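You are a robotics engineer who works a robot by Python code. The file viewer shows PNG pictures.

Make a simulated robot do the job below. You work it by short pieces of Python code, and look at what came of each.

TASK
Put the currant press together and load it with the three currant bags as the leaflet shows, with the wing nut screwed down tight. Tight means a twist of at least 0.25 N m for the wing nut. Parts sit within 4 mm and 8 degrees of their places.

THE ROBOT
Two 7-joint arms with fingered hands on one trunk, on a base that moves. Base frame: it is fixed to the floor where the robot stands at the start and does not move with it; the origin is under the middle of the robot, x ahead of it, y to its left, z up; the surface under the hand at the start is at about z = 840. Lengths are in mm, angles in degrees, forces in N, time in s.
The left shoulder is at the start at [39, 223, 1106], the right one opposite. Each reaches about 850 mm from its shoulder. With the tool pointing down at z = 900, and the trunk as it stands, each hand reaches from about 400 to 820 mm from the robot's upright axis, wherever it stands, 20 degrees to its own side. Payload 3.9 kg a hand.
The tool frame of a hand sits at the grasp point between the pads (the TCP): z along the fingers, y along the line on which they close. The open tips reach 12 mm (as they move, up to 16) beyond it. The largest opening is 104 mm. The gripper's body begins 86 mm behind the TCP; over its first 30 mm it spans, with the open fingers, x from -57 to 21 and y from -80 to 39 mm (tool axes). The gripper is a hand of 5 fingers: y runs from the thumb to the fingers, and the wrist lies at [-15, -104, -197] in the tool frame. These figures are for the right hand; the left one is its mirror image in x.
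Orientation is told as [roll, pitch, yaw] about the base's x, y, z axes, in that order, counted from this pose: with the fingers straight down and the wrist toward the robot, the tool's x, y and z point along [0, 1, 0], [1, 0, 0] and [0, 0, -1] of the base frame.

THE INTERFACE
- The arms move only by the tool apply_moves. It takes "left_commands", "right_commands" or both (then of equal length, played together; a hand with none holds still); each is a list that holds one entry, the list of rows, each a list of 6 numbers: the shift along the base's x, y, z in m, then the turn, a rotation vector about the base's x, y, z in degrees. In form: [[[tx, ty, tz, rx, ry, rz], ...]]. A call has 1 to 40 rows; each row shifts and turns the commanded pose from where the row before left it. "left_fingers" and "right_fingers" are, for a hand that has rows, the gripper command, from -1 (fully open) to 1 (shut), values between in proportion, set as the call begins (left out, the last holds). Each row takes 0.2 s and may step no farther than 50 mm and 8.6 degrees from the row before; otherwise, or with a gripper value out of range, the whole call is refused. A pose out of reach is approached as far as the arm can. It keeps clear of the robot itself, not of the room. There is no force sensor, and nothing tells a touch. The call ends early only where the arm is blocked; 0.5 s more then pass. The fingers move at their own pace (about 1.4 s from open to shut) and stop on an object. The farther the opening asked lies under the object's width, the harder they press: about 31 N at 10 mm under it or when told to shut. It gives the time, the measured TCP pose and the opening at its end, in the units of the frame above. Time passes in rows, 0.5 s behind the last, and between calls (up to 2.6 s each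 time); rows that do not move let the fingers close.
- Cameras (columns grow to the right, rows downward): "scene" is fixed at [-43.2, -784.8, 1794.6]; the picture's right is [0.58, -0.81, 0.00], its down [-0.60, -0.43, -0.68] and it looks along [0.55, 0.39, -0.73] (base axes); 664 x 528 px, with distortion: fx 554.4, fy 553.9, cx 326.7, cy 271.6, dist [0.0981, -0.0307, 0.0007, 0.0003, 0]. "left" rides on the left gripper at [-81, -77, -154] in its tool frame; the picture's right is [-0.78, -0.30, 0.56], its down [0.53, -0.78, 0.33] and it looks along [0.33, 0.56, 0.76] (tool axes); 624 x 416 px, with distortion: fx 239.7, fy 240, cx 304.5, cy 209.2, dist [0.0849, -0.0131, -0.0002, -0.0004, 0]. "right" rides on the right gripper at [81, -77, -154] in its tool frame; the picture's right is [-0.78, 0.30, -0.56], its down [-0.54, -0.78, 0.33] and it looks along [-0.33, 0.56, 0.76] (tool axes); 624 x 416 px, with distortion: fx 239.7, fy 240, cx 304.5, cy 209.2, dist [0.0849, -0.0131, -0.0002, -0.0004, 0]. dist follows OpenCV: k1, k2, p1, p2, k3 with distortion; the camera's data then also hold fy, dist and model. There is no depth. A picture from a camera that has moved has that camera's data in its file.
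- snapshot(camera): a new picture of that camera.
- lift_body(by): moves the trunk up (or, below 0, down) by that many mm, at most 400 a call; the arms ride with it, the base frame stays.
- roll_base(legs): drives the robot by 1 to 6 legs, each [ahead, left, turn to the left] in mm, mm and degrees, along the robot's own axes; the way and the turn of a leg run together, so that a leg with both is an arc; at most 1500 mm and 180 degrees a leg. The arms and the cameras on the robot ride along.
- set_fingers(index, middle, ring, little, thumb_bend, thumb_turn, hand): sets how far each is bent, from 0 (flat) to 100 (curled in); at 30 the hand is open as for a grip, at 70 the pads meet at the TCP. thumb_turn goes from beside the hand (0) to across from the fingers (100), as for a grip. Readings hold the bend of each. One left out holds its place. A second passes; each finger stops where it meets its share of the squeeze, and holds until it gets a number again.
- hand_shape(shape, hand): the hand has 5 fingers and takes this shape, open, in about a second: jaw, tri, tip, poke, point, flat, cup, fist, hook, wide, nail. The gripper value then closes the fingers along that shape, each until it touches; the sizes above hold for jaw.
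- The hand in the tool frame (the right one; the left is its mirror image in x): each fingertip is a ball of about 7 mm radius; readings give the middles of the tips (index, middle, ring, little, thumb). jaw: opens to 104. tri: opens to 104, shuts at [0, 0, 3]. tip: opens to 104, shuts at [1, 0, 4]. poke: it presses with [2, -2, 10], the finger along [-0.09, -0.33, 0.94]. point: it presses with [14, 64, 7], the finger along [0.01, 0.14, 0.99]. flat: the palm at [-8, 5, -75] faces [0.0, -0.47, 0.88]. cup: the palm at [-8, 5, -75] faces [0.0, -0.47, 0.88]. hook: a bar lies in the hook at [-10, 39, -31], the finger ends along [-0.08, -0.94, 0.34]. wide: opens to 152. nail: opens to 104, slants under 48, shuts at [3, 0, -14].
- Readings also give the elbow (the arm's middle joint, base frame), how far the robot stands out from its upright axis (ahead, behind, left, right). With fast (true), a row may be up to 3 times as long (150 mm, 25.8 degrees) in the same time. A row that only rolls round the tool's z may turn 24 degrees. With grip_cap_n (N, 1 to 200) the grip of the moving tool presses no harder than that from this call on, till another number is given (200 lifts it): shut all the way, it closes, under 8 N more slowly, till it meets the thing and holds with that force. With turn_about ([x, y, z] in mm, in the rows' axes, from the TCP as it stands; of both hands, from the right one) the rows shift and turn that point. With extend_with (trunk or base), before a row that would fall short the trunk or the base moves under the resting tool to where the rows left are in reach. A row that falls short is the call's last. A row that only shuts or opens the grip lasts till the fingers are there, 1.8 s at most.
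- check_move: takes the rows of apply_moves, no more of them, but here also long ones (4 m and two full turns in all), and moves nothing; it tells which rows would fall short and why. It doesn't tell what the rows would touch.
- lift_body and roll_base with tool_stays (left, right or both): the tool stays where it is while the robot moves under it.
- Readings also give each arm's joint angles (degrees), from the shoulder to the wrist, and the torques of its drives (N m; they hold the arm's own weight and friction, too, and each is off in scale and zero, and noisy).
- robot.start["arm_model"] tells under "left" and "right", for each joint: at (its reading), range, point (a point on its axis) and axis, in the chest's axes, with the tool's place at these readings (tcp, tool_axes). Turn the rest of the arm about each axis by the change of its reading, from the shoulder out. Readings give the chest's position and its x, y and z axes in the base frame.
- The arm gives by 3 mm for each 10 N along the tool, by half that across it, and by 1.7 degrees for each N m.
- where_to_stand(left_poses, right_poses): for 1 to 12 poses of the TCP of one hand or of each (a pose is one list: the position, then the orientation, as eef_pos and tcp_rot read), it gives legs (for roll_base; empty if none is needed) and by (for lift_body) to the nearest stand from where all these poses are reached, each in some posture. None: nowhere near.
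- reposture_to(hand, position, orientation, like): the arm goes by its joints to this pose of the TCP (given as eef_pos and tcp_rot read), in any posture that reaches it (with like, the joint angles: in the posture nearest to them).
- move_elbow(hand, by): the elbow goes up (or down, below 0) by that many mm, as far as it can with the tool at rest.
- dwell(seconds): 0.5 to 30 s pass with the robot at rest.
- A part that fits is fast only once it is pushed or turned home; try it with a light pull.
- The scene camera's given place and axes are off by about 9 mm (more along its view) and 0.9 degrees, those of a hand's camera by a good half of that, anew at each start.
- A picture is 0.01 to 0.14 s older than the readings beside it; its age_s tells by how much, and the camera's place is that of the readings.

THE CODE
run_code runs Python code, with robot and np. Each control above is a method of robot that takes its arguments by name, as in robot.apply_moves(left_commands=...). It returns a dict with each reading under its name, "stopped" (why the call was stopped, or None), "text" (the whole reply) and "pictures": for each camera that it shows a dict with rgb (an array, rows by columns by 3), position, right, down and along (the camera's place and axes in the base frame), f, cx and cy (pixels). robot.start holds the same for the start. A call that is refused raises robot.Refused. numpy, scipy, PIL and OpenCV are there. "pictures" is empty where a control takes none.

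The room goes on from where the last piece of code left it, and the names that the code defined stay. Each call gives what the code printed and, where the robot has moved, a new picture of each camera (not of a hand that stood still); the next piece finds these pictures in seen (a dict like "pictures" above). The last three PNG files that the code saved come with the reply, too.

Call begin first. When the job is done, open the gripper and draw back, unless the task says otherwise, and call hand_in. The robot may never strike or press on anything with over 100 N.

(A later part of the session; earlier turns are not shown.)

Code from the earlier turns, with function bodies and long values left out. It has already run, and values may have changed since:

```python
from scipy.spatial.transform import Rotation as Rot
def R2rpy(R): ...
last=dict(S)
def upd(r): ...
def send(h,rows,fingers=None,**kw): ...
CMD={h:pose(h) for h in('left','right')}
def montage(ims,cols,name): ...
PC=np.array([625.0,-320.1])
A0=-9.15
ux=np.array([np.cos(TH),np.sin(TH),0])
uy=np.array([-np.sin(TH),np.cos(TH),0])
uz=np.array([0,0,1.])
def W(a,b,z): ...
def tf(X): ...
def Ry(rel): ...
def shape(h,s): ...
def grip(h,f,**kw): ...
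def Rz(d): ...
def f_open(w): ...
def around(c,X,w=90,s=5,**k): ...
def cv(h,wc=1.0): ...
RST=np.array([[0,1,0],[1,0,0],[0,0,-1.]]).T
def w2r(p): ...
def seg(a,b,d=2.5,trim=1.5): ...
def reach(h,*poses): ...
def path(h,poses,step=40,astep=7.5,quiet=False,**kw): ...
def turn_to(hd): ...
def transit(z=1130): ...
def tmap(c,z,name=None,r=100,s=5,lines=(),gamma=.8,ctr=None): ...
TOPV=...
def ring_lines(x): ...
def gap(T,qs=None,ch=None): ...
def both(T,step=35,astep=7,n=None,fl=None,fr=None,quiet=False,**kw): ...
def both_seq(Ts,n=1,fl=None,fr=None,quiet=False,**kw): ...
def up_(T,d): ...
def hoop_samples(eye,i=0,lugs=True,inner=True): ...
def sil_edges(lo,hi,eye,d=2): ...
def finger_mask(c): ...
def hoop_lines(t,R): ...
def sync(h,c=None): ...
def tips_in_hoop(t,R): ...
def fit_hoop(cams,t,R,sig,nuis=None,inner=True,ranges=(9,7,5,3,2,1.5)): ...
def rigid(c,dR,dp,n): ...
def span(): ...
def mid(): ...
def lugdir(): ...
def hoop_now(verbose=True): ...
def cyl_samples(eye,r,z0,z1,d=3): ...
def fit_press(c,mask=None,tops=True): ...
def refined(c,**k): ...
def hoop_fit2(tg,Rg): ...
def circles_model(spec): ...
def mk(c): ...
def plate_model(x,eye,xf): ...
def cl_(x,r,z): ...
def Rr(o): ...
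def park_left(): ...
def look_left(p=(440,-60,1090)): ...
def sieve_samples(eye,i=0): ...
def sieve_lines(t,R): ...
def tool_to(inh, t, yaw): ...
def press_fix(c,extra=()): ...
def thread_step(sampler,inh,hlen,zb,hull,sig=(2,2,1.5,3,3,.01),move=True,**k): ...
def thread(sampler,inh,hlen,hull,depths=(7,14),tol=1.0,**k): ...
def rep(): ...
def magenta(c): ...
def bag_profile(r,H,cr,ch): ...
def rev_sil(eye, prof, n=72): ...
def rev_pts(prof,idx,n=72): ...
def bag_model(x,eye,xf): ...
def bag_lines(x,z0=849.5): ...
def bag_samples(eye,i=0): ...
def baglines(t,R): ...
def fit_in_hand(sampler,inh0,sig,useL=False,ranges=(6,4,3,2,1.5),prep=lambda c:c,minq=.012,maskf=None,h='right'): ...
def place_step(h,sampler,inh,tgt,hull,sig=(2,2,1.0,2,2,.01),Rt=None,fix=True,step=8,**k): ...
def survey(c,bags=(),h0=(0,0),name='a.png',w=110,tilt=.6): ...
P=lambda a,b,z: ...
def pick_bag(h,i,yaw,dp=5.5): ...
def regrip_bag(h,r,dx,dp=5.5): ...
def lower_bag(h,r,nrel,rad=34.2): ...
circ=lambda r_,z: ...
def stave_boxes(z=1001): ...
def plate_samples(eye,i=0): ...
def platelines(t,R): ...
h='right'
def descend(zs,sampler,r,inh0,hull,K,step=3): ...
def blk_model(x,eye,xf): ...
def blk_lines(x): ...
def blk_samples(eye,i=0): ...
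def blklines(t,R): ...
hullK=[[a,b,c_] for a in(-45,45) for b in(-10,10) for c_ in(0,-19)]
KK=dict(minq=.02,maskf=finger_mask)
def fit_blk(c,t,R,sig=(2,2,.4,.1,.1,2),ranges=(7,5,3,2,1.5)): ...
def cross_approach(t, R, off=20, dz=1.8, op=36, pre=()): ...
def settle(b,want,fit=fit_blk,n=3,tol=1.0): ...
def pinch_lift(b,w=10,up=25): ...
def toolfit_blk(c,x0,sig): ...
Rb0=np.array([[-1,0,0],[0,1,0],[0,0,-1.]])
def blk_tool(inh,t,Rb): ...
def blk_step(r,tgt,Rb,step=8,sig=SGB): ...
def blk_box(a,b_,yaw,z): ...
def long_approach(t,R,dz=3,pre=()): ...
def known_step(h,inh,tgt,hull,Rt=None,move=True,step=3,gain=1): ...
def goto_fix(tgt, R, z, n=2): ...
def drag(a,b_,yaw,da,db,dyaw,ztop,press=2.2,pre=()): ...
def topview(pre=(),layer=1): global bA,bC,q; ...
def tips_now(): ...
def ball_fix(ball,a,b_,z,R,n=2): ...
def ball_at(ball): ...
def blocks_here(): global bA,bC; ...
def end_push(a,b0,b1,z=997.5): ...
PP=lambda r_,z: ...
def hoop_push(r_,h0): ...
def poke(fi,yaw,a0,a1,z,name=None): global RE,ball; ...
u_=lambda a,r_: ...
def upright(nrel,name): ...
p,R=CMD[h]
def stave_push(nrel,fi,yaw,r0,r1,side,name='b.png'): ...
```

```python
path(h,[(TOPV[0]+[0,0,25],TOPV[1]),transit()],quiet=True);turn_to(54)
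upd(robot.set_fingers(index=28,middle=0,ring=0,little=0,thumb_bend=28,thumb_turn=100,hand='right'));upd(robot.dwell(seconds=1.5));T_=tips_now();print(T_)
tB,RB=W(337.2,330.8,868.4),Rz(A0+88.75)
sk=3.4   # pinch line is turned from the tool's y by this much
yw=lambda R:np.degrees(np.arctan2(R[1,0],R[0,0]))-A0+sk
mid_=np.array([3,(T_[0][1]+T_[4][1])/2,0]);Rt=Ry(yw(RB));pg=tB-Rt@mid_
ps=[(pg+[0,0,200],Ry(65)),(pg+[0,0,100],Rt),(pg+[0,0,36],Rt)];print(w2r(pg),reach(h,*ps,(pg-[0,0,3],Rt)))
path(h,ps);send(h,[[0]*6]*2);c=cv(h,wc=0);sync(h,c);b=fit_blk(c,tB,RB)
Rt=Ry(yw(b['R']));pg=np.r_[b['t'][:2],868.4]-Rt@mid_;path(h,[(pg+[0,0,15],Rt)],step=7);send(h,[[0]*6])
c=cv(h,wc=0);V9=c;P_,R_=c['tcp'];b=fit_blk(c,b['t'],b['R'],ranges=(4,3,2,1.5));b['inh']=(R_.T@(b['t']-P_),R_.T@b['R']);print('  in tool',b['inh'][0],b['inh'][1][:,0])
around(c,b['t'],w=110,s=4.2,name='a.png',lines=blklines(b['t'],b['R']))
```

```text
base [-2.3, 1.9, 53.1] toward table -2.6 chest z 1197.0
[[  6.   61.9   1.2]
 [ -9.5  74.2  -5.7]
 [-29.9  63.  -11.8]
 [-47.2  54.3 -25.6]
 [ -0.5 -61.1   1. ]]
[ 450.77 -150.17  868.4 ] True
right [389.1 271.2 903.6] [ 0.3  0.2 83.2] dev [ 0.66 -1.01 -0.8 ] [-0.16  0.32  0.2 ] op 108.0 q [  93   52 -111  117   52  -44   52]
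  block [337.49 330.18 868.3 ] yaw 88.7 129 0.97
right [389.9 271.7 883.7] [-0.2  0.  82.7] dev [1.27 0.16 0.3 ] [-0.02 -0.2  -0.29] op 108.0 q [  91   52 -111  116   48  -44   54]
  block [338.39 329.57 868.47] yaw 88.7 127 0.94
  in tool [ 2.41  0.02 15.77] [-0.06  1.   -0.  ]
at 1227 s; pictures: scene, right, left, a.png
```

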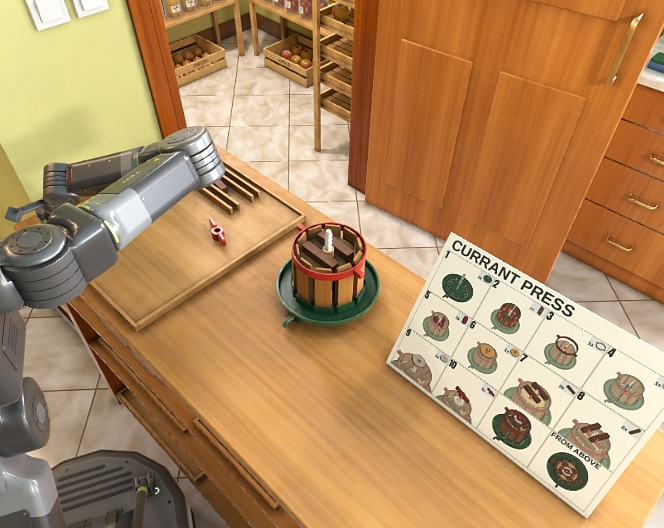

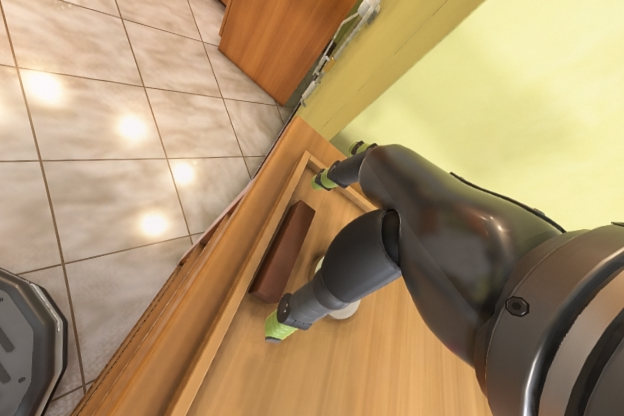

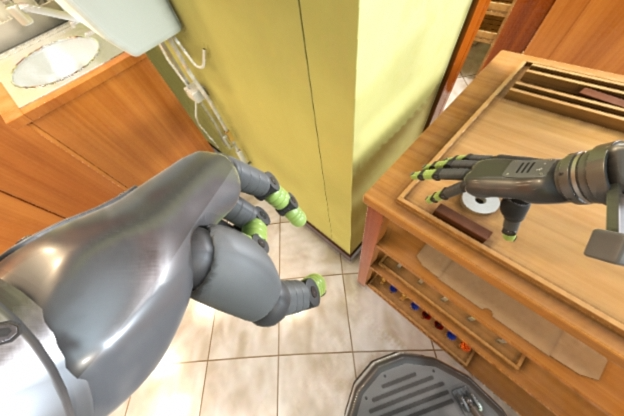

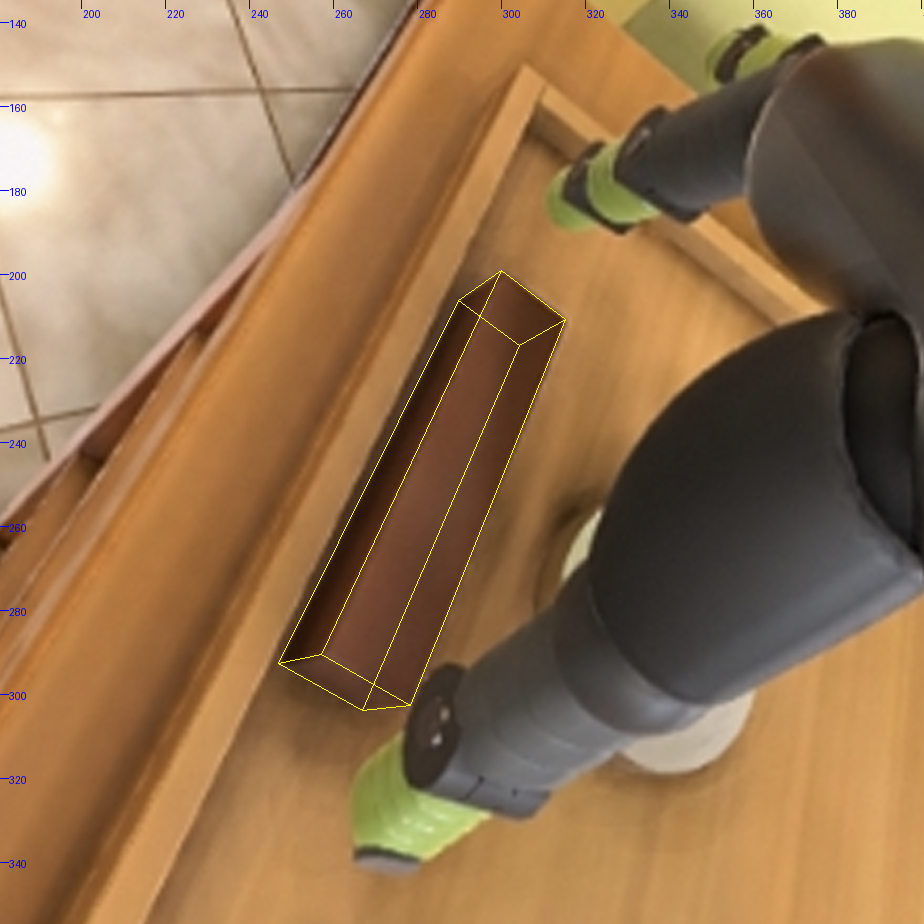

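```python
sk=-3.2;Rt=Ry(yw(b['R']));p,R=CMD[h];path(h,[(p+R@mid_-Rt@mid_,Rt)],quiet=True);send(h,[[0]*6])
def look_blk(b):
    c=cv(h,wc=0);P_,R_=c['tcp'];b=fit_blk(c,b['t'],b['R'],ranges=(4,3,2,1.5));b['inh']=(R_.T@(b['t']-P_),R_.T@b['R']);print('  in tool',b['inh'][0],b['inh'][1][:,0]);return b
b=look_blk(b);b=settle(b,(2.8,0,12),n=2,tol=.8)
p,R=CMD[h];path(h,[(p-[0,0,15],R)],step=3);send(h,[[0]*6]);b=look_blk(b);b=settle(b,(2.8,0,-3.3),n=2)
upd(robot.set_fingers(index=44,thumb_bend=44,hand='right'));send(h,[[0]*6]*2);print(last['right_bend'],tips_now())
p,R=CMD[h];path(h,[(p+[0,0,10],R)],step=4)
for i in range(3):
    r=fit_in_hand(blk_samples,b['inh'],(2,2,1.5,4,5,4),**KK);print('  tilt',r['R'][2,:2]*57.3,last['right_fingertips'][0],last['right_fingertips'][4]);upd(robot.dwell(seconds=2))
around(r['cams'][0],r['t'],w=100,s=4.5,name='a.png',lines=blklines(r['t'],r['R']))
```

```text
block [337.53 329.54 868.6 ] yaw 88.6 110 0.95
  in tool [ 2.69 -0.75 15.19] [ 0.06  1.   -0.  ]
  block [337.46 329.68 868.9 ] yaw 88.6 113 0.96
  in tool [ 2.36 -0.35 13.19]
  block [337.48 328.64 869.16] yaw 88.6 114 0.92
  in tool [ 2.63  0.26 11.03]
right [388.9 269.2 864.5] [-0.1  0.1 76.1] dev [ 0.11 -0.81  0.48] [-0.12 -0.07 -0.27] op 108.0 q [  86   51 -109  116   41  -49   64]
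  block [337.37 329.48 868.67] yaw 88.3 114 0.89
  in tool [ 3.16  1.19 -4.05] [ 0.05  1.   -0.  ]
  block [337.39 329.56 868.42] yaw 88.4 117 0.87
  in tool [ 2.8  -0.42 -2.53]
[31.0, 0.0, 0.0, 0.0, 20.0, 100.0] [[  6.7  58.6   1.5]
 [-10.2 105.8 -19.4]
 [-32.7  96.6 -23.5]
 [-53.1  76.  -36.6]
 [ -1.9 -54.2   1.5]]
right [388.1 271.1 875.1] [-0.1  0.2 76.1] dev [-0.63 -0.15  0.33] [-0.22 -0.05 -0.27] op 99.0 q [  87   50 -109  117   42  -49   64]
  inh [ 4.92  0.29 -0.29] [ 4.77  3.35 -1.45] 110 0.71 op 99.0
  tilt [-4.85  3.33] [6.7, 58.6, 1.5] [-1.9, -54.2, 1.5]
  inh [3.1  1.97 4.16] [ 2.1  -1.05 -2.95] 123 0.9 op 99.0
  tilt [-2.21 -1.07] [6.7, 58.6, 1.5] [-1.9, -54.2, 1.5]
  inh [3.07 2.02 4.22] [ 2.07 -0.98 -2.95] 124 0.89 op 99.0
  tilt [-2.18 -1.01] [6.7, 58.6, 1.5] [-1.9, -54.2, 1.5]
at 1241 s; pictures: scene, right, a.png
```

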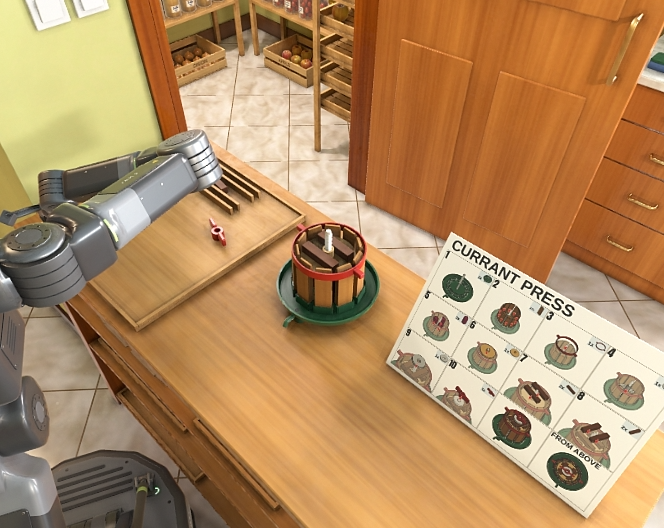

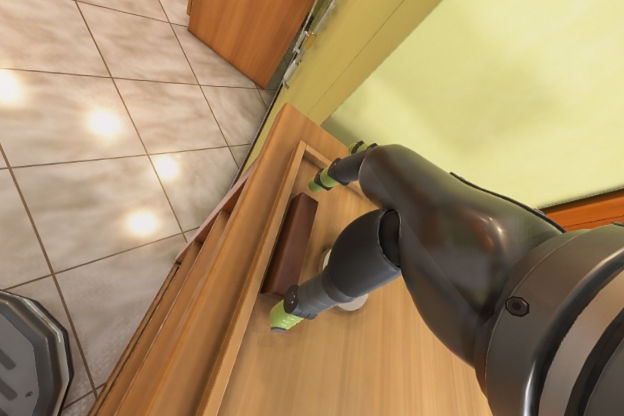

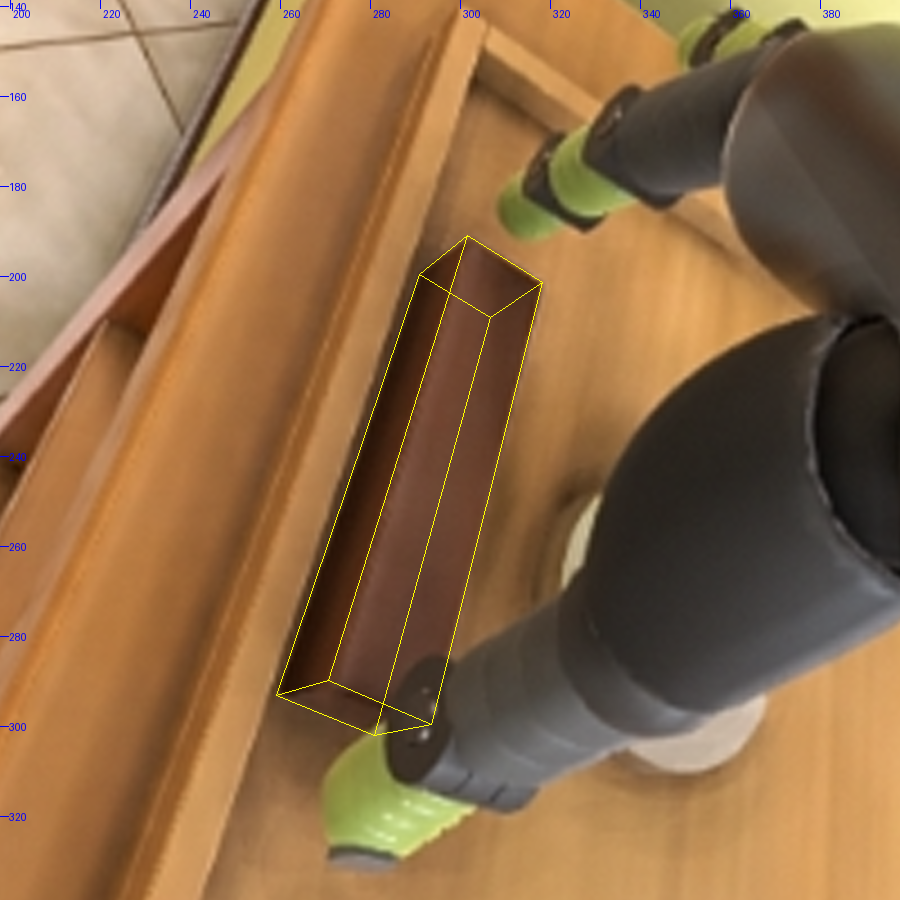

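```python
upd(robot.set_fingers(index=26,thumb_bend=15,hand='right'))
p,R=CMD[h];path(h,[(p+[0,0,45],R)],step=10,quiet=True);shape(h,'tip')
def long_pick(t,R,pre=()):
    b=long_approach(t,R,pre=pre);b=settle(b,(0,-2.2,12),n=2,tol=.8)
    p,R=CMD[h];path(h,[(p-[0,0,8],R)],step=3,quiet=True);path(h,[(p-[0,0,15.5],R)],step=3);send(h,[[0]*6]);b=look_blk(b);b=settle(b,(0,-2,-3.8),n=2)
    return pinch_lift(b,w=80,up=10)
r=long_pick(np.r_[b['t'][:2],868.4],b['R'])
```

```text
right [385.7 271.9 902.4] [ 0.   0.  79.3] dev [0.19 0.18 1.  ] [0.   0.   0.07] op 98.5 q [  92   52 -108  119   49  -50   58]
  block [337.51 331.76 868.1 ] yaw 89.2 126 0.94
right [386.  275.  883.3] [-0.2  0.1 79.8] dev [ 0.03  1.13 -0.1 ] [-0.13 -0.18 -0.28] op 98.5 q [  89   51 -110  117   46  -48   59]
  block [337.73 332.27 868.54] yaw 89.3 124 0.96
  in tool [-1.18 -0.07 15.36] [[0.7, 57.8, 2.3], [-10.1, -3.9, -46.3], [-25.3, -6.3, -53.7], [-37.1, -8.0, -61.4], [0.0, -60.0, 1.3]]
  block [338.35 331.96 868.49] yaw 89.1 121 0.96
  in tool [ 1.3  -2.22 11.79]
  block [338.6  332.38 868.67] yaw 89.2 123 0.96
  in tool [-0.03 -2.78 12.09]
right [387.1 276.6 864.1] [-0.2  0.  79.8] dev [ 0.88  0.63 -0.64] [-0.03 -0.2  -0.28] op 98.5 q [  86   50 -110  115   43  -46   60]
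  block [337.83 332.22 868.66] yaw 89.2 111 0.92
  in tool [ 0.05 -2.19 -4.19] [0. 1. 0.]
right opening 89.4 bend [36.0, 96.0, 98.0, 99.0, 36.0, 98.0] tips [[1.7, 48.1, 4.3], [-9.3, -4.0, -51.9], [-25.2, -7.1, -58.4], [-35.7, -8.5, -64.9], [-0.3, -49.7, 3.9]]
right [387.4 275.6 875.9] [-0.2  0.1 79.8] dev [ 1.18 -0.37  1.16] [-0.13 -0.18 -0.28] op 89.5 q [  88   50 -109  116   45  -47   59]
  inh [-0.16 -0.67 -3.78] [ 0.55  1.07 -0.07] 106 0.85 op 89.5
  tilt [-0.61  0.88] [[-0.2, 49.9, 5.0], [-9.3, -2.8, -57.6], [-25.3, -5.1, -64.9], [-37.2, -5.3, -70.3], [0.2, -50.3, 4.6]]
at 1254 s; pictures: scene, right, a.png
```

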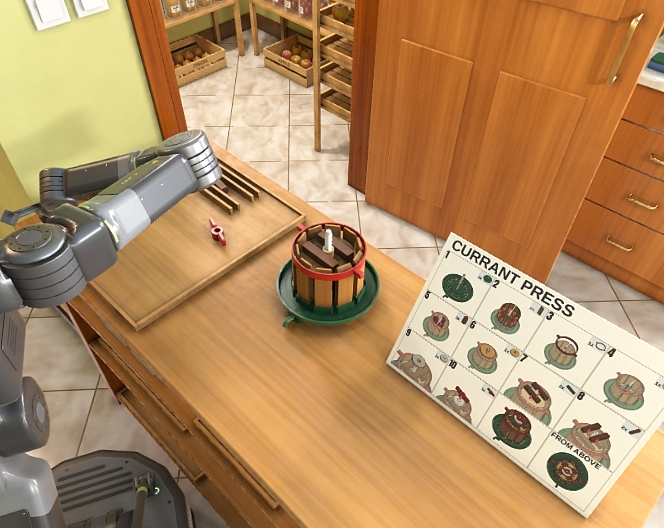

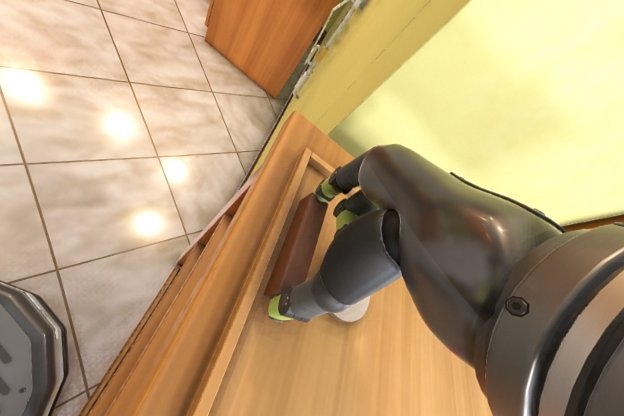

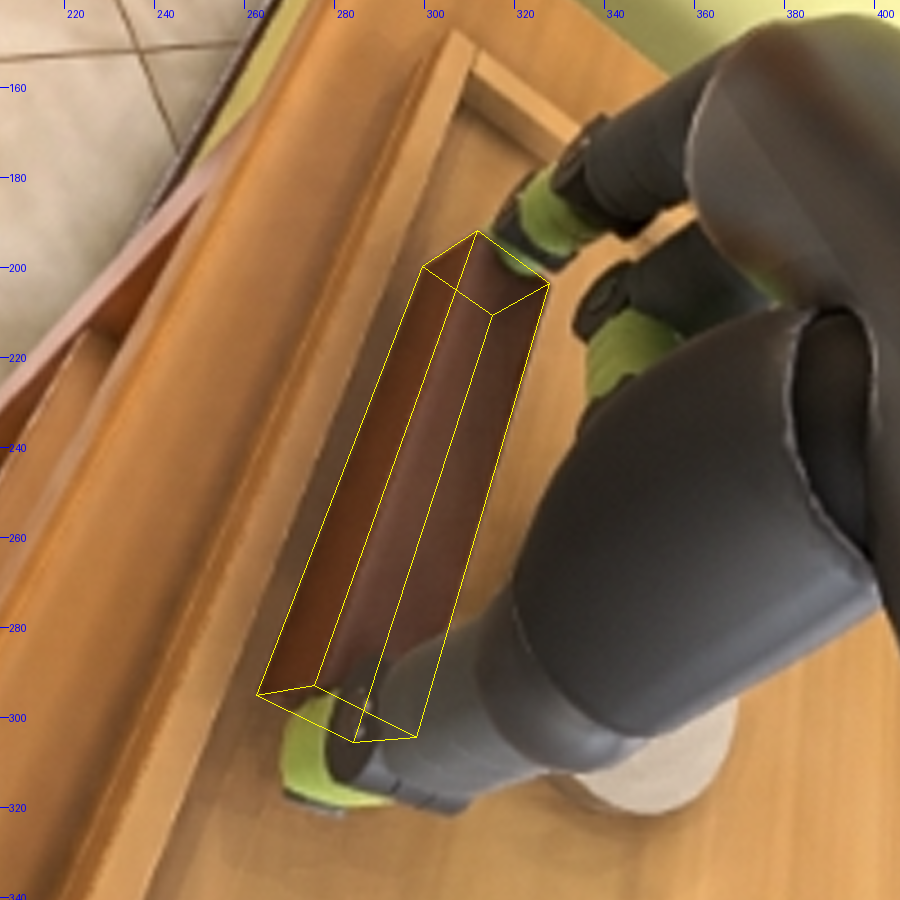

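```python
p,R=CMD[h];Rb=Rz(A0+0);pt,Rt=blk_tool(r['inh'],W(500,260,868.4+25),Rb)
ps=[(p+[0,0,35],R),(pt+[0,0,15],Ry(45)),(pt,Rt)];print(reach(h,*ps,(pt-[0,0,25],Rt)))
path(h,ps,step=25);send(h,[[0]*6]*2);r=fit_in_hand(blk_samples,r['inh'],(2,2,1,4,5,4),**KK);V10=r['cams'][0]
p,R=CMD[h];path(h,[(p-[0,0,r['t'][2]-868.6],R)],step=4);grip(h,-1);send(h,[[0]*6]*2);path(h,[(p+[0,0,25],R)],step=10,quiet=True)
shape(h,'tri');c=cv(h,wc=0);b=fit_blk(c,np.r_[r['t'][:2],868.4],Rb)
b=cross_approach(np.r_[b['t'][:2],868.4],b['R'],off=19,dz=4.5);b=settle(b,(19,0,-4.5));r=pinch_lift(b,up=10)
```

```text
True
right [537.  177.6 889.8] [-1.4 -0.7 -9.3] dev [1.31 0.44 0.18] [-0.35 -0.1  -0.08] op 89.6 q [  85   52 -103  108   49  -96  122]
  inh [-1.02 -0.31 -2.56] [-0.35  1.02 -0.74] 104 0.86 op 89.6
right [537.  178.  865.3] [-1.4 -0.7 -9.2] dev [ 1.31  0.84 -0.57] [-0.35 -0.1   0.02] op 89.6 q [  84   51 -105  106   48  -93  124]
right opening 95.8 bend [31.0, 93.0, 95.0, 96.0, 32.0, 97.0] tips [[-0.7, 58.0, 2.1], [-8.3, -4.2, -47.5], [-25.3, -6.3, -54.9], [-36.8, -8.1, -62.0], [0.3, -60.3, 1.0]]
  block [500.67 259.06 868.05] yaw -0.3 128 0.92
right [553.5 173.  896.7] [ 0.  -0.1 80.3] dev [-0.73 -0.03  0.81] [ 0.1  -0.02 -0.25] op 35.7 q [  91   74 -108  104   82  -35    6]
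  block [500.52 259.65 869.03] yaw -0.0 98 0.73
right [554.5 174.1 864.1] [ 0.1  0.2 80.8] dev [0.3  0.38 0.2 ] [-0.18  0.13 -0.04] op 35.7 q [  87   72 -109  101   80  -31    6]
  block [500.14 258.17 869.2 ] yaw 0.0 84 0.64
  in tool [19.54 -1.69 -5.32] [[9.2, 25.0, 4.4], [-8.3, 24.8, 3.7], [-25.3, -6.3, -54.9], [-36.8, -8.1, -62.0], [-0.9, -26.4, 2.6]]
  block [500.9  258.72 869.38] yaw 0.4 83 0.61
  in tool [19.12 -0.28 -5.  ]
right opening 16.6 bend [64.0, 65.0, 98.0, 99.0, 63.0, 100.0] tips [[8.4, 14.3, 2.8], [-11.1, 14.6, 3.7], [-24.6, -7.6, -60.2], [-35.7, -7.6, -65.1], [-0.7, -13.8, 2.7]]
right [555.1 172.5 873.1] [ 0.1  0.1 80.8] dev [ 1.7   0.36 -1.62] [-0.08  0.11 -0.04] op 16.8 q [  88   72 -108  102   81  -32    5]
  inh [19.1 -1.5 -7.3] [-5.91 -0.8  92.32] 58 0.81 op 16.8
  tilt [4.17 3.27] [[7.8, 15.2, 2.9], [-9.2, 15.0, 3.4], [-25.8, -5.9, -66.0], [-37.1, -4.6, -69.7], [-0.2, -13.9, 2.0]]
at 1278 s; pictures: scene, right, a.png
```

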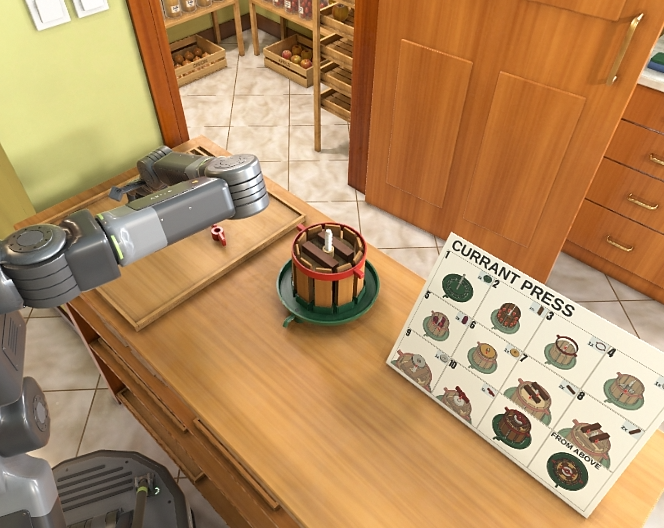

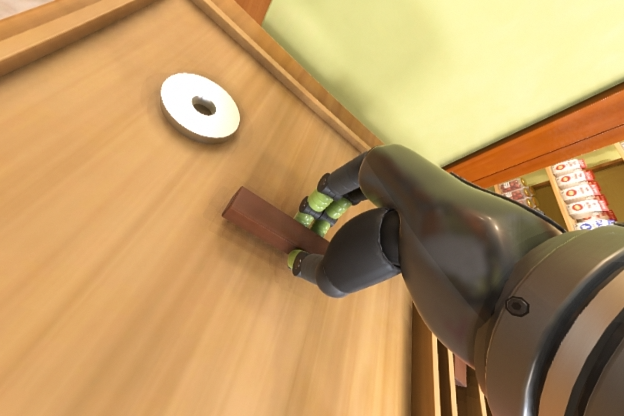

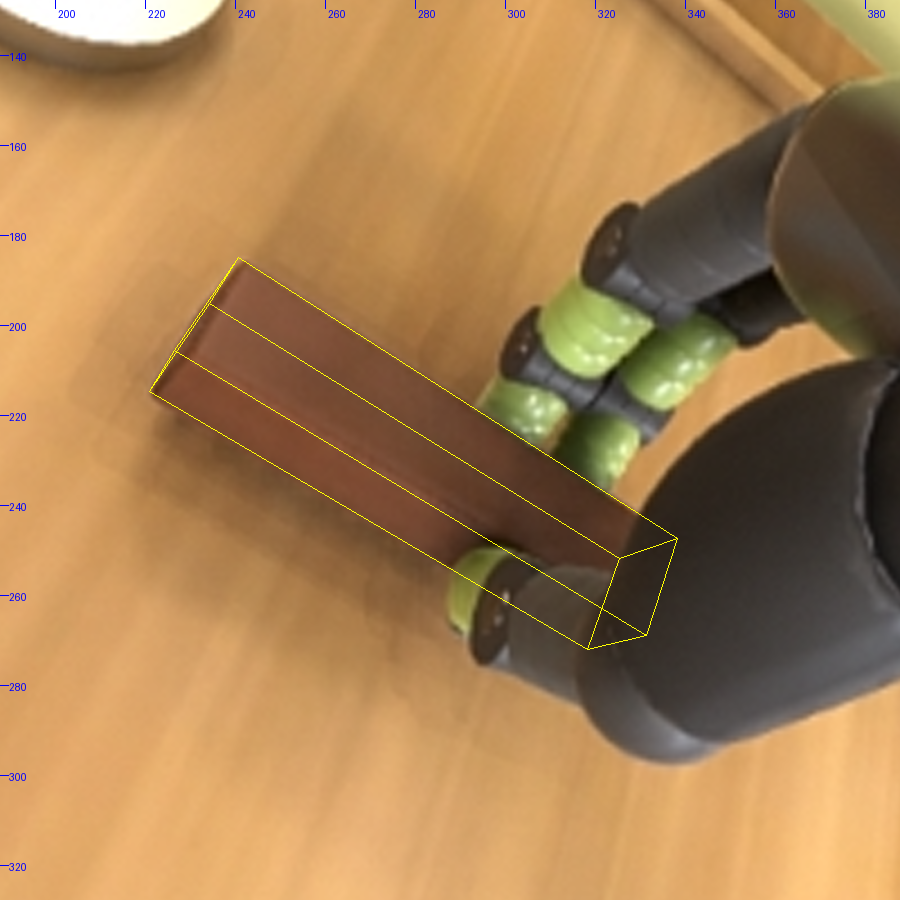

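```python
V11=r['cams'][0]
inh=(np.array([19.1,.3,-4.3]),Rot.from_rotvec([0,-3,0],degrees=True).as_matrix()@Rb0)
p,R=CMD[h];path(h,[(p+[0,0,50],R),(np.r_[p[:2],1060],Ry(70)),transit(1115)],step=25)
turn_to(33)
r=fit_in_hand(blk_samples,inh,(1,1,.3,1.5,2,2),**KK);around(r['cams'][0],r['t'],w=100,s=4.5,name='b.png',lines=blklines(r['t'],r['R']))
Rb=Rz(A0);pt,Rt=blk_tool(r['inh'],P(0,23.2,1085),Rb);print(R2rpy(Rt))
ps=[(pt+[0,0,25],Ry(55)),(pt,Rt)];print(reach(h,*ps,(pt-[0,0,72],Rt)))
path(h,ps,step=25);send(h,[[0]*6]*2)
r=fit_in_hand(blk_samples,r['inh'],(1,1,.3,1.5,2,2),**KK);sync(h,r['cams'][0]);print(last['right_fingertips'])
around(r['cams'][0],r['t'],w=120,s=4,name='a.png',lines=blklines(r['t'],r['R']))
```

```text
right [ 559.6  220.6 1115.4] [ 0.1  0.1 27.9] dev [1.89 3.99 0.4 ] [ 0.04  0.14 -0.2 ] op 16.8 q [114  59 -98 105  70 -86  71]
base [-4.3, -3.1, 33.0] toward table -3.8 chest z 1193.6
  inh [18.39  1.26 -4.39] [-0.13 -4.96 91.38] 72 0.81 op 16.8
[ 3.19 -3.1  82.2 ]
True
right [ 644.2 -300.8 1080.4] [ 3.4 -3.3 82.4] dev [-2.3  -0.19  0.87] [0.22 0.18 0.21] op 16.0 q [105  83 -90  55 123 -94 -72]
  inh [19.31 -0.4  -4.48] [ 0.48 -3.61 89.02] 67 0.79 op 16.0
[[9.9, 13.5, 3.8], [-9.2, 15.0, 3.4], [-25.8, -5.9, -66.0], [-37.1, -4.6, -69.7], [0.8, -14.7, 2.4]]
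at 1287 s; pictures: scene, right, left, b.png, a.png
```

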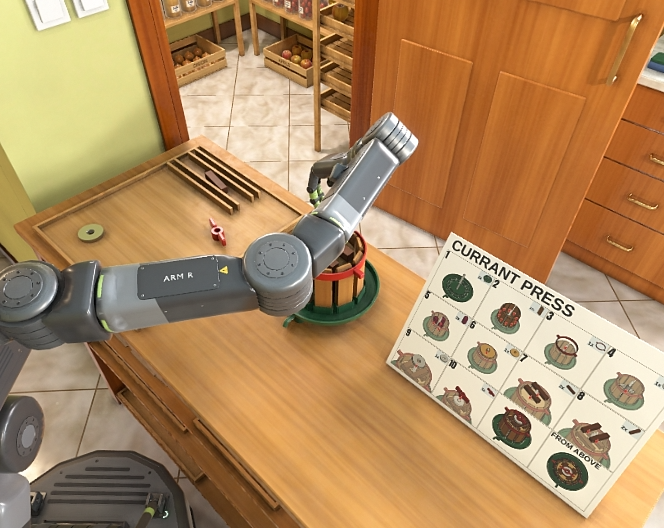

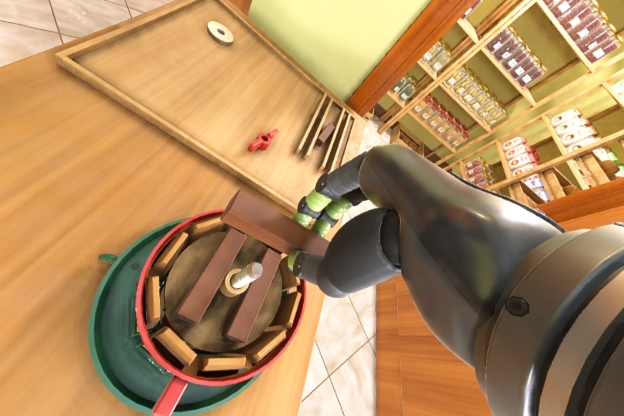

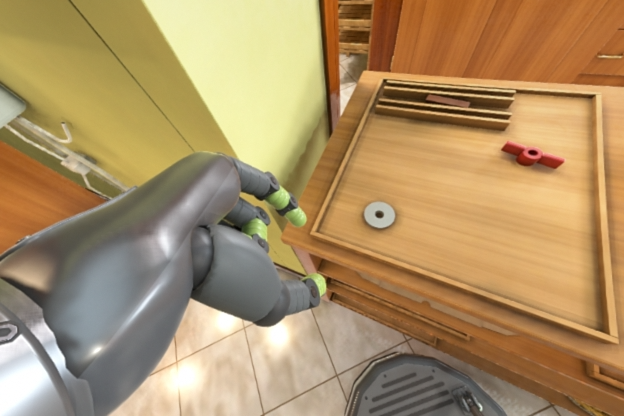

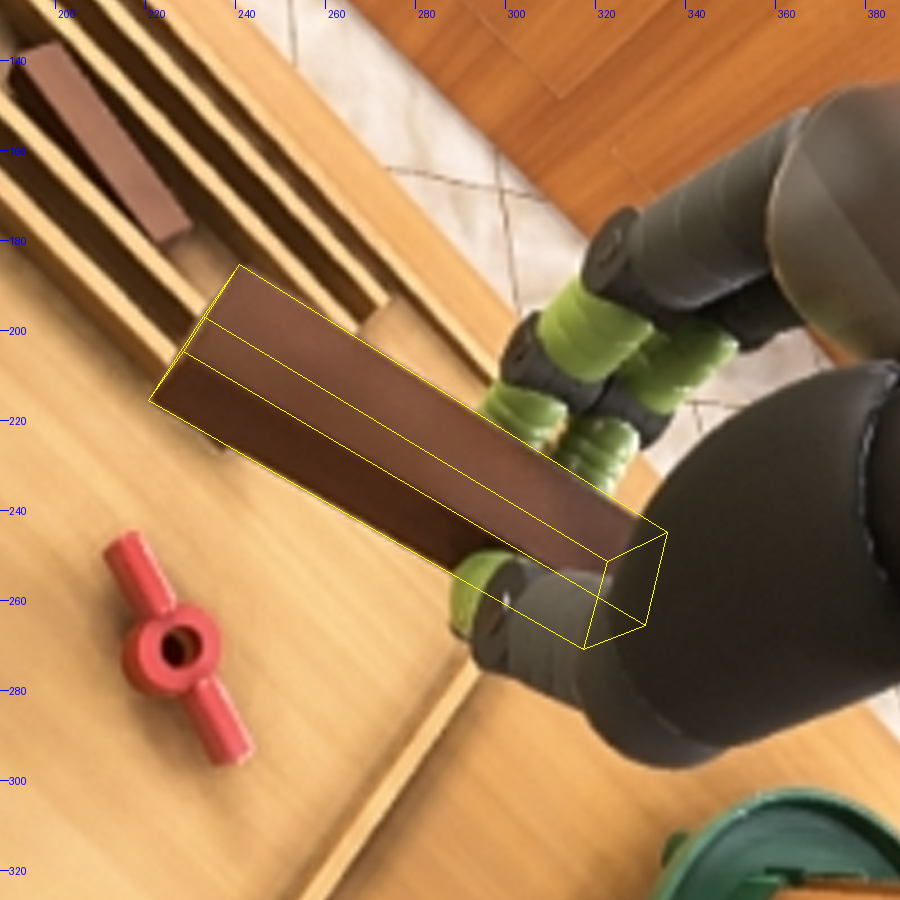

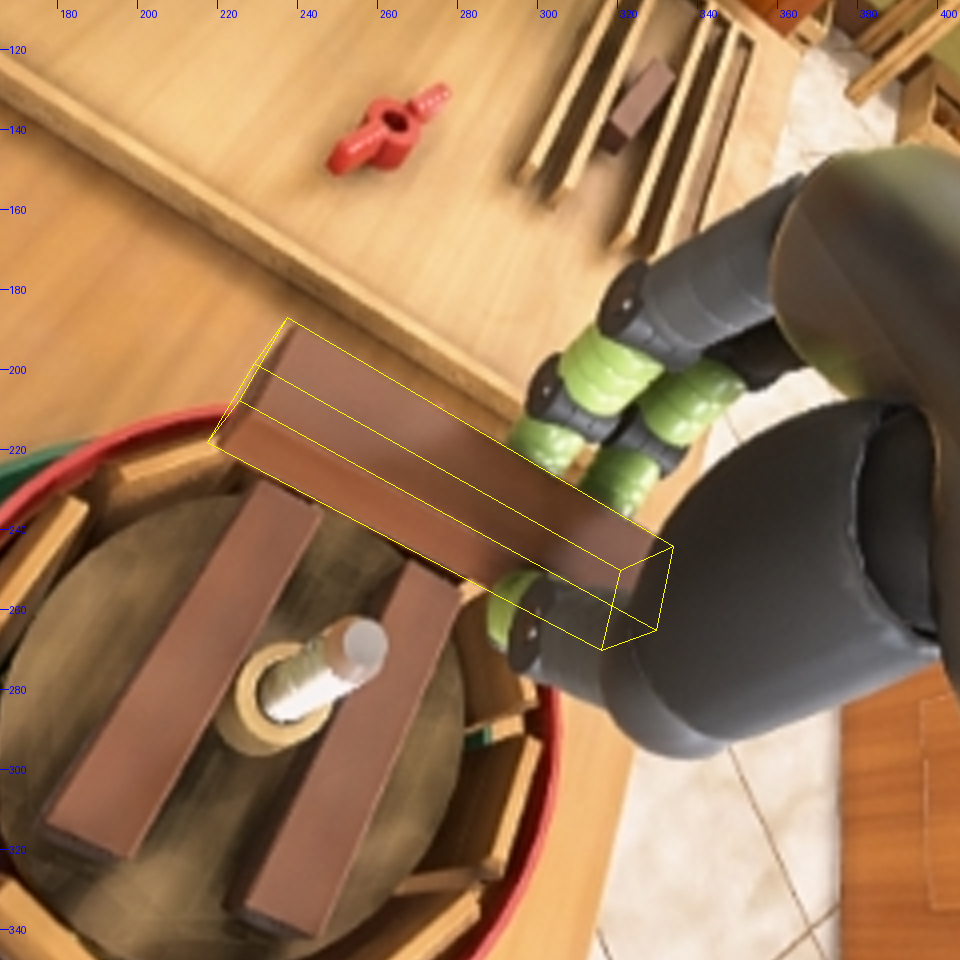

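```python
inh=(np.array([18.6,0.1,-4.4]),Rot.from_rotvec([.2,-4.1,89.8],degrees=True).as_matrix()@RST)
known_step(h,inh,P(0,23.2,1050),hullK,Rb,step=8)
known_step(h,inh,P(0,23.2,1026),hullK,Rb,step=6,gain=.7)
known_step(h,inh,P(0,23.2,1018),hullK,Rb,gain=.7)
c,t,R_=known_step(h,inh,P(0,23.2,1018),hullK,Rb,move=False)
around(c,t,w=110,s=4,name='a.png',lines=blklines(t,R_),gamma=.8);print(last['right_fingertips'])
```

```text
press [ 0.04  0.42 -0.33  0.04 -0.    0.  ] [49, 42] 0.97 hoop off [-0.69 -2.29 -0.88]
 err [-2.76 -2.34 36.06] rot [-0.53 -0.83 -1.7 ] tq [5.58, -2.81, 8.31, 1.54, 0.71, 0.26, 0.09]
right [ 649.4 -300.9 1043.9] [ 2.4 -2.7 80.3] dev [ 1.56 -1.35 -0.57] [-0.04 -0.05 -0.31] op 16.1 q [100  85 -91  58 126 -87 -73]
  press [ 1.24  0.07 -0.5   0.04 -0.02  0.  ] [43, 43] 0.98 hoop off [-0.56 -2.38 -0.84]
 err [ 0.89 -0.87 22.88] rot [0.04 0.03 0.24] tq [4.79, -2.21, 9.01, 1.05, 0.59, 0.47, 0.12]
right [ 646.7 -298.4 1020.2] [ 2.4 -2.7 80.9] dev [-0.63  0.4  -1.38] [-0.08 -0.07  0.05] op 16.1 q [ 96  86 -92  59 128 -84 -75]
  press [ 0.39  0.77 -0.36  0.05 -0.03 -0.  ] [36, 54] 0.98 hoop off [-0.54 -2.33 -0.94]
 err [-1.2   0.66  7.82] rot [ 0.03  0.01 -0.29] tq [5.63, -1.47, 8.58, -0.13, 0.69, 0.15, 0.01]
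right [ 648.9 -299.8 1014.4] [ 2.6 -2.8 80.5] dev [ 0.83 -0.35  0.65] [ 0.02  0.1  -0.05] op 16.3 q [ 95  86 -93  58 129 -83 -76]
  press [ 0.94  0.42  0.04  0.05 -0.01  0.  ] [35, 55] 0.96 hoop off [-0.51 -2.34 -0.48]
 err [0.35 0.51 1.17] rot [-0.06 -0.02  0.09] tq [4.46, -0.96, 8.74, 0.65, 0.83, 0.29, 0.03]
[[7.3, 14.0, 4.6], [-9.3, 14.0, 2.6], [-25.8, -5.9, -66.0], [-37.1, -4.6, -69.7], [0.8, -14.7, 2.4]]
at 1291 s; pictures: scene, right, a.png
```

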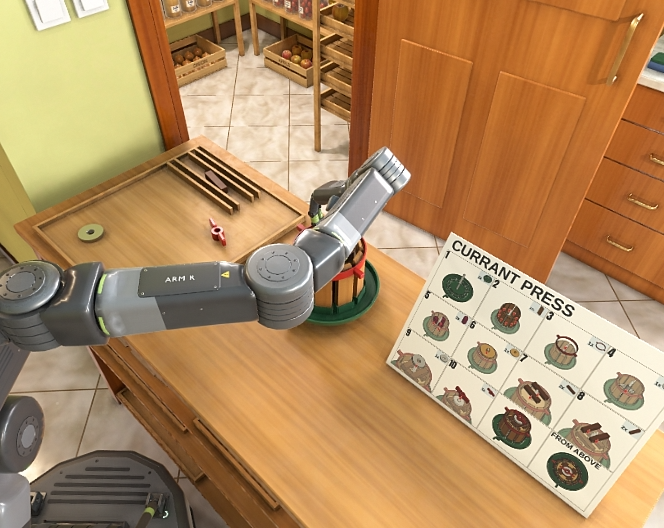

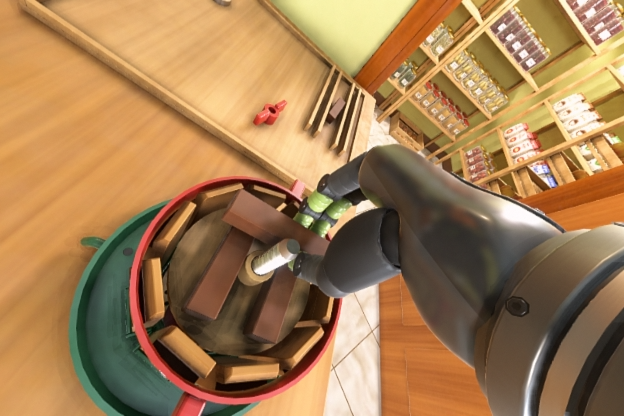

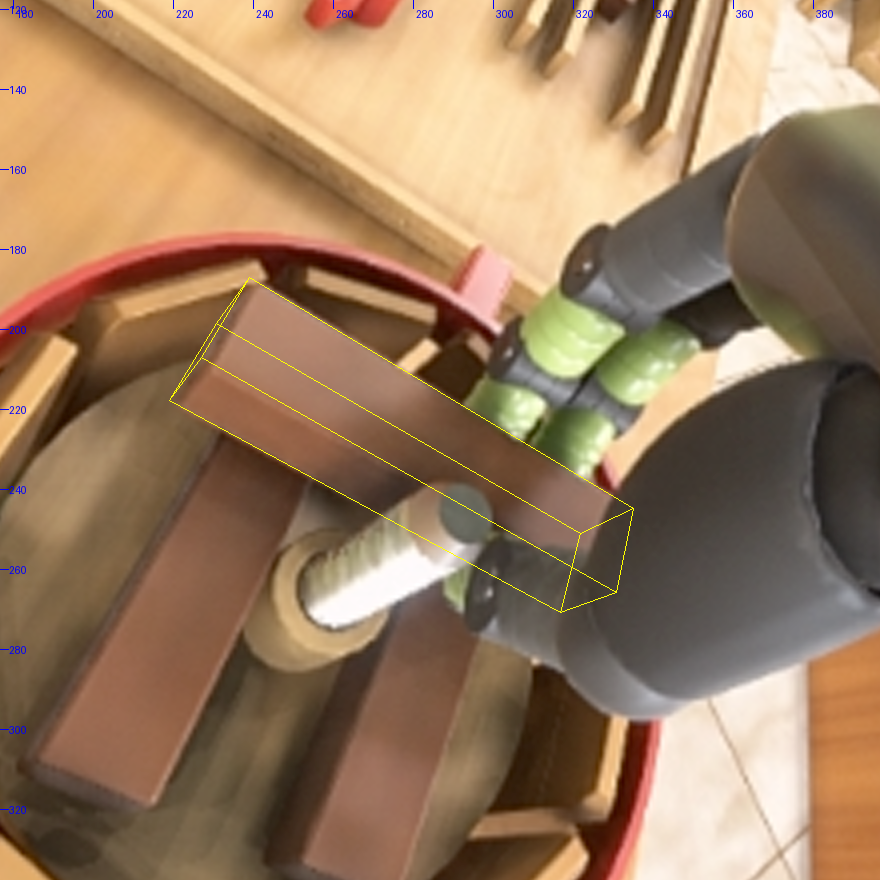

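```python
t0=np.array(last['right_joint torques']);p,R=CMD[h];path(h,[(p-[0,0,4.8]-ux*.3-uy*.3,R)],step=1.6);print(np.array(last['right_joint torques'])-t0)
grip(h,f_open(26));send(h,[[0]*6]*2)
p,R=CMD[h];path(h,[(p+[0,0,20],R)],step=6,quiet=True);path(h,[(p+[0,0,75],R)],step=20,quiet=True)
path(h,[(P(75,55,1085),Ry(88))],quiet=True)
c=cv(h);q=refined(c,tops=False);bB=fit_blk(q,P(0,23.2,1014),Rz(A0),sig=(3,3,.7,.1,.1,4));print(tf(bB['t']-np.r_[PC[:2],0]))
tmap(q,1014,'a.png',r=80,s=5,lines=[blk_box(0,23.4,0,1014),blk_box(0,-23.4,0,1014)])
```

```text
right [ 648.4 -301.4 1009.1] [ 2.6 -2.8 80.5] dev [ 0.67 -1.7   0.15] [ 0.02  0.1  -0.05] op 16.3 q [ 95  86 -93  58 129 -82 -76]
[ 0.52 -0.33 -0.43 -0.92 -0.05  0.03 -0.07]
right opening 26.6 bend [60.0, 60.0, 98.0, 98.0, 60.0, 100.0] tips [[8.3, 18.5, 4.1], [-8.5, 20.1, 4.4], [-25.2, -7.6, -59.8], [-37.1, -8.3, -64.3], [-0.9, -20.2, 3.3]]
  press [ 0.58  1.02  0.03 -0.05  0.06 -0.  ] [6, 30] 1.0
  block [ 669.48 -194.7  1014.57] yaw 2.0 107 0.78
[   1.53   21.94 1014.57]
at 1298 s; pictures: scene, right, a.png
```

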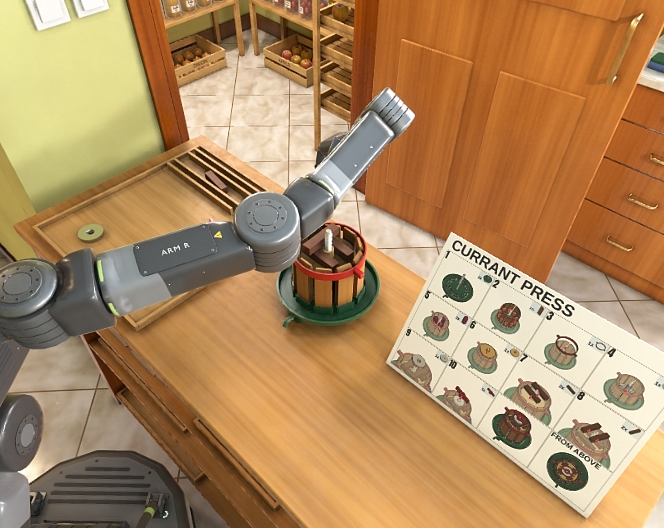

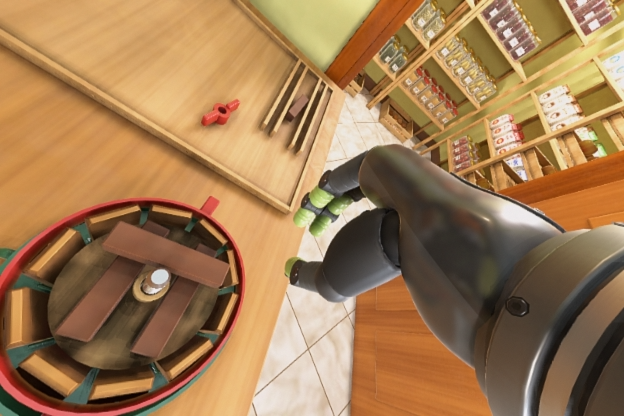

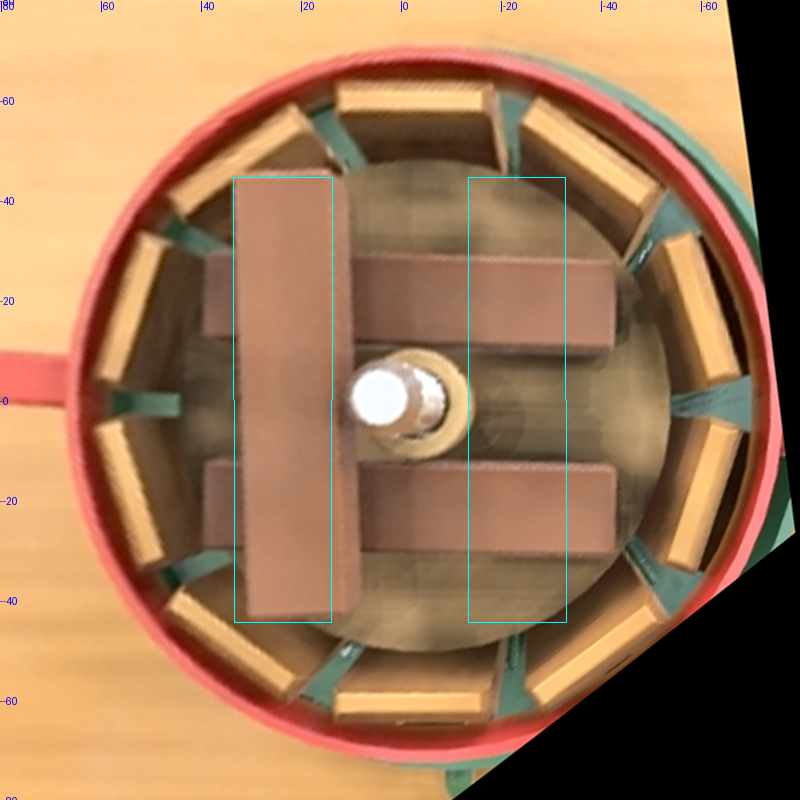

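```python
path(h,[(P(20,40,1120),Ry(55)),transit()],quiet=True);shape(h,'tip');turn_to(48)
tD,RD=W(737,269,868.4),Rz(A0+80.5)
print(w2r(tD),reach(h,(tD+[0,0,200],Ry(55)),(tD+[0,0,100],Ry(80.5)),(tD-[0,0,5],Ry(80.5))))
```

```text
base [-2.5, 2.3, 48.3] toward table -2.8 chest z 1198.9
[ 623.22 -479.9   868.4 ] True
at 1303 s; pictures: scene, right, left
```

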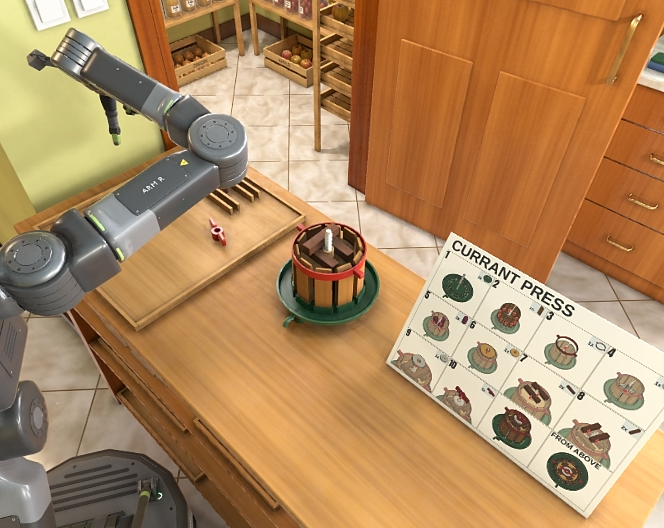

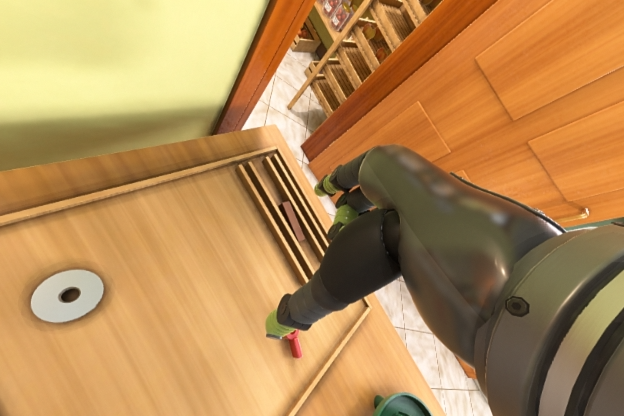

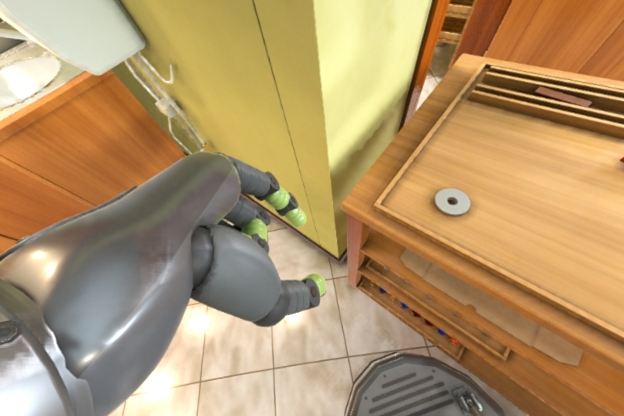

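```python
path(h,[(W(760,250,1050),Ry(55)),(W(775,260,1000),Ry(70))],fingers=-1);send(h,[[0]*6]*2);D1=cv(h,wc=0);sync(h,D1)
path(h,[(W(745,269,930),Ry(80))]);send(h,[[0]*6]*2);D2=cv(h,wc=0)
def rail_model(x,eye,xf):
    o=[seg((a,160,x[8]),(a,380,x[8]),8) for a in x[:8]];X=np.concatenate([k[0] for k in o]);Dd=np.concatenate([k[1] for k in o]);X[:,0]+=(X[:,1]-270)*np.radians(x[9])
    Rm=np.c_[ux,uy,uz];return X@Rm.T,Dd@Rm.T
for z in (870,876): 
    pass
montage([tmap(cc,z,r=70,s=4,ctr=W(735,269,0)) for z in(868.4,876) for cc in (D1,D2)],2,'a.png')
print(tf(D1['position']),tf(D2['position']))
```

```text
right [ 806.8  131.  1001.2] [ 0.   0.1 60.9] dev [ 0.32 -2.45  1.2 ] [-0.09  0.05  0.05] op 98.9 q [ 87  48 -75  33  98 -61 -32]
right [778.3 149.5 929.3] [-0.3 -0.2 70.8] dev [ 0.    2.39 -0.7 ] [ 0.09 -0.35 -0.05] op 98.9 q [ 78  47 -74  35 104 -57 -44]
[ 675.09  203.36 1153.17] [ 654.75  200.69 1081.78]
at 1308 s; pictures: scene, right, a.png
```

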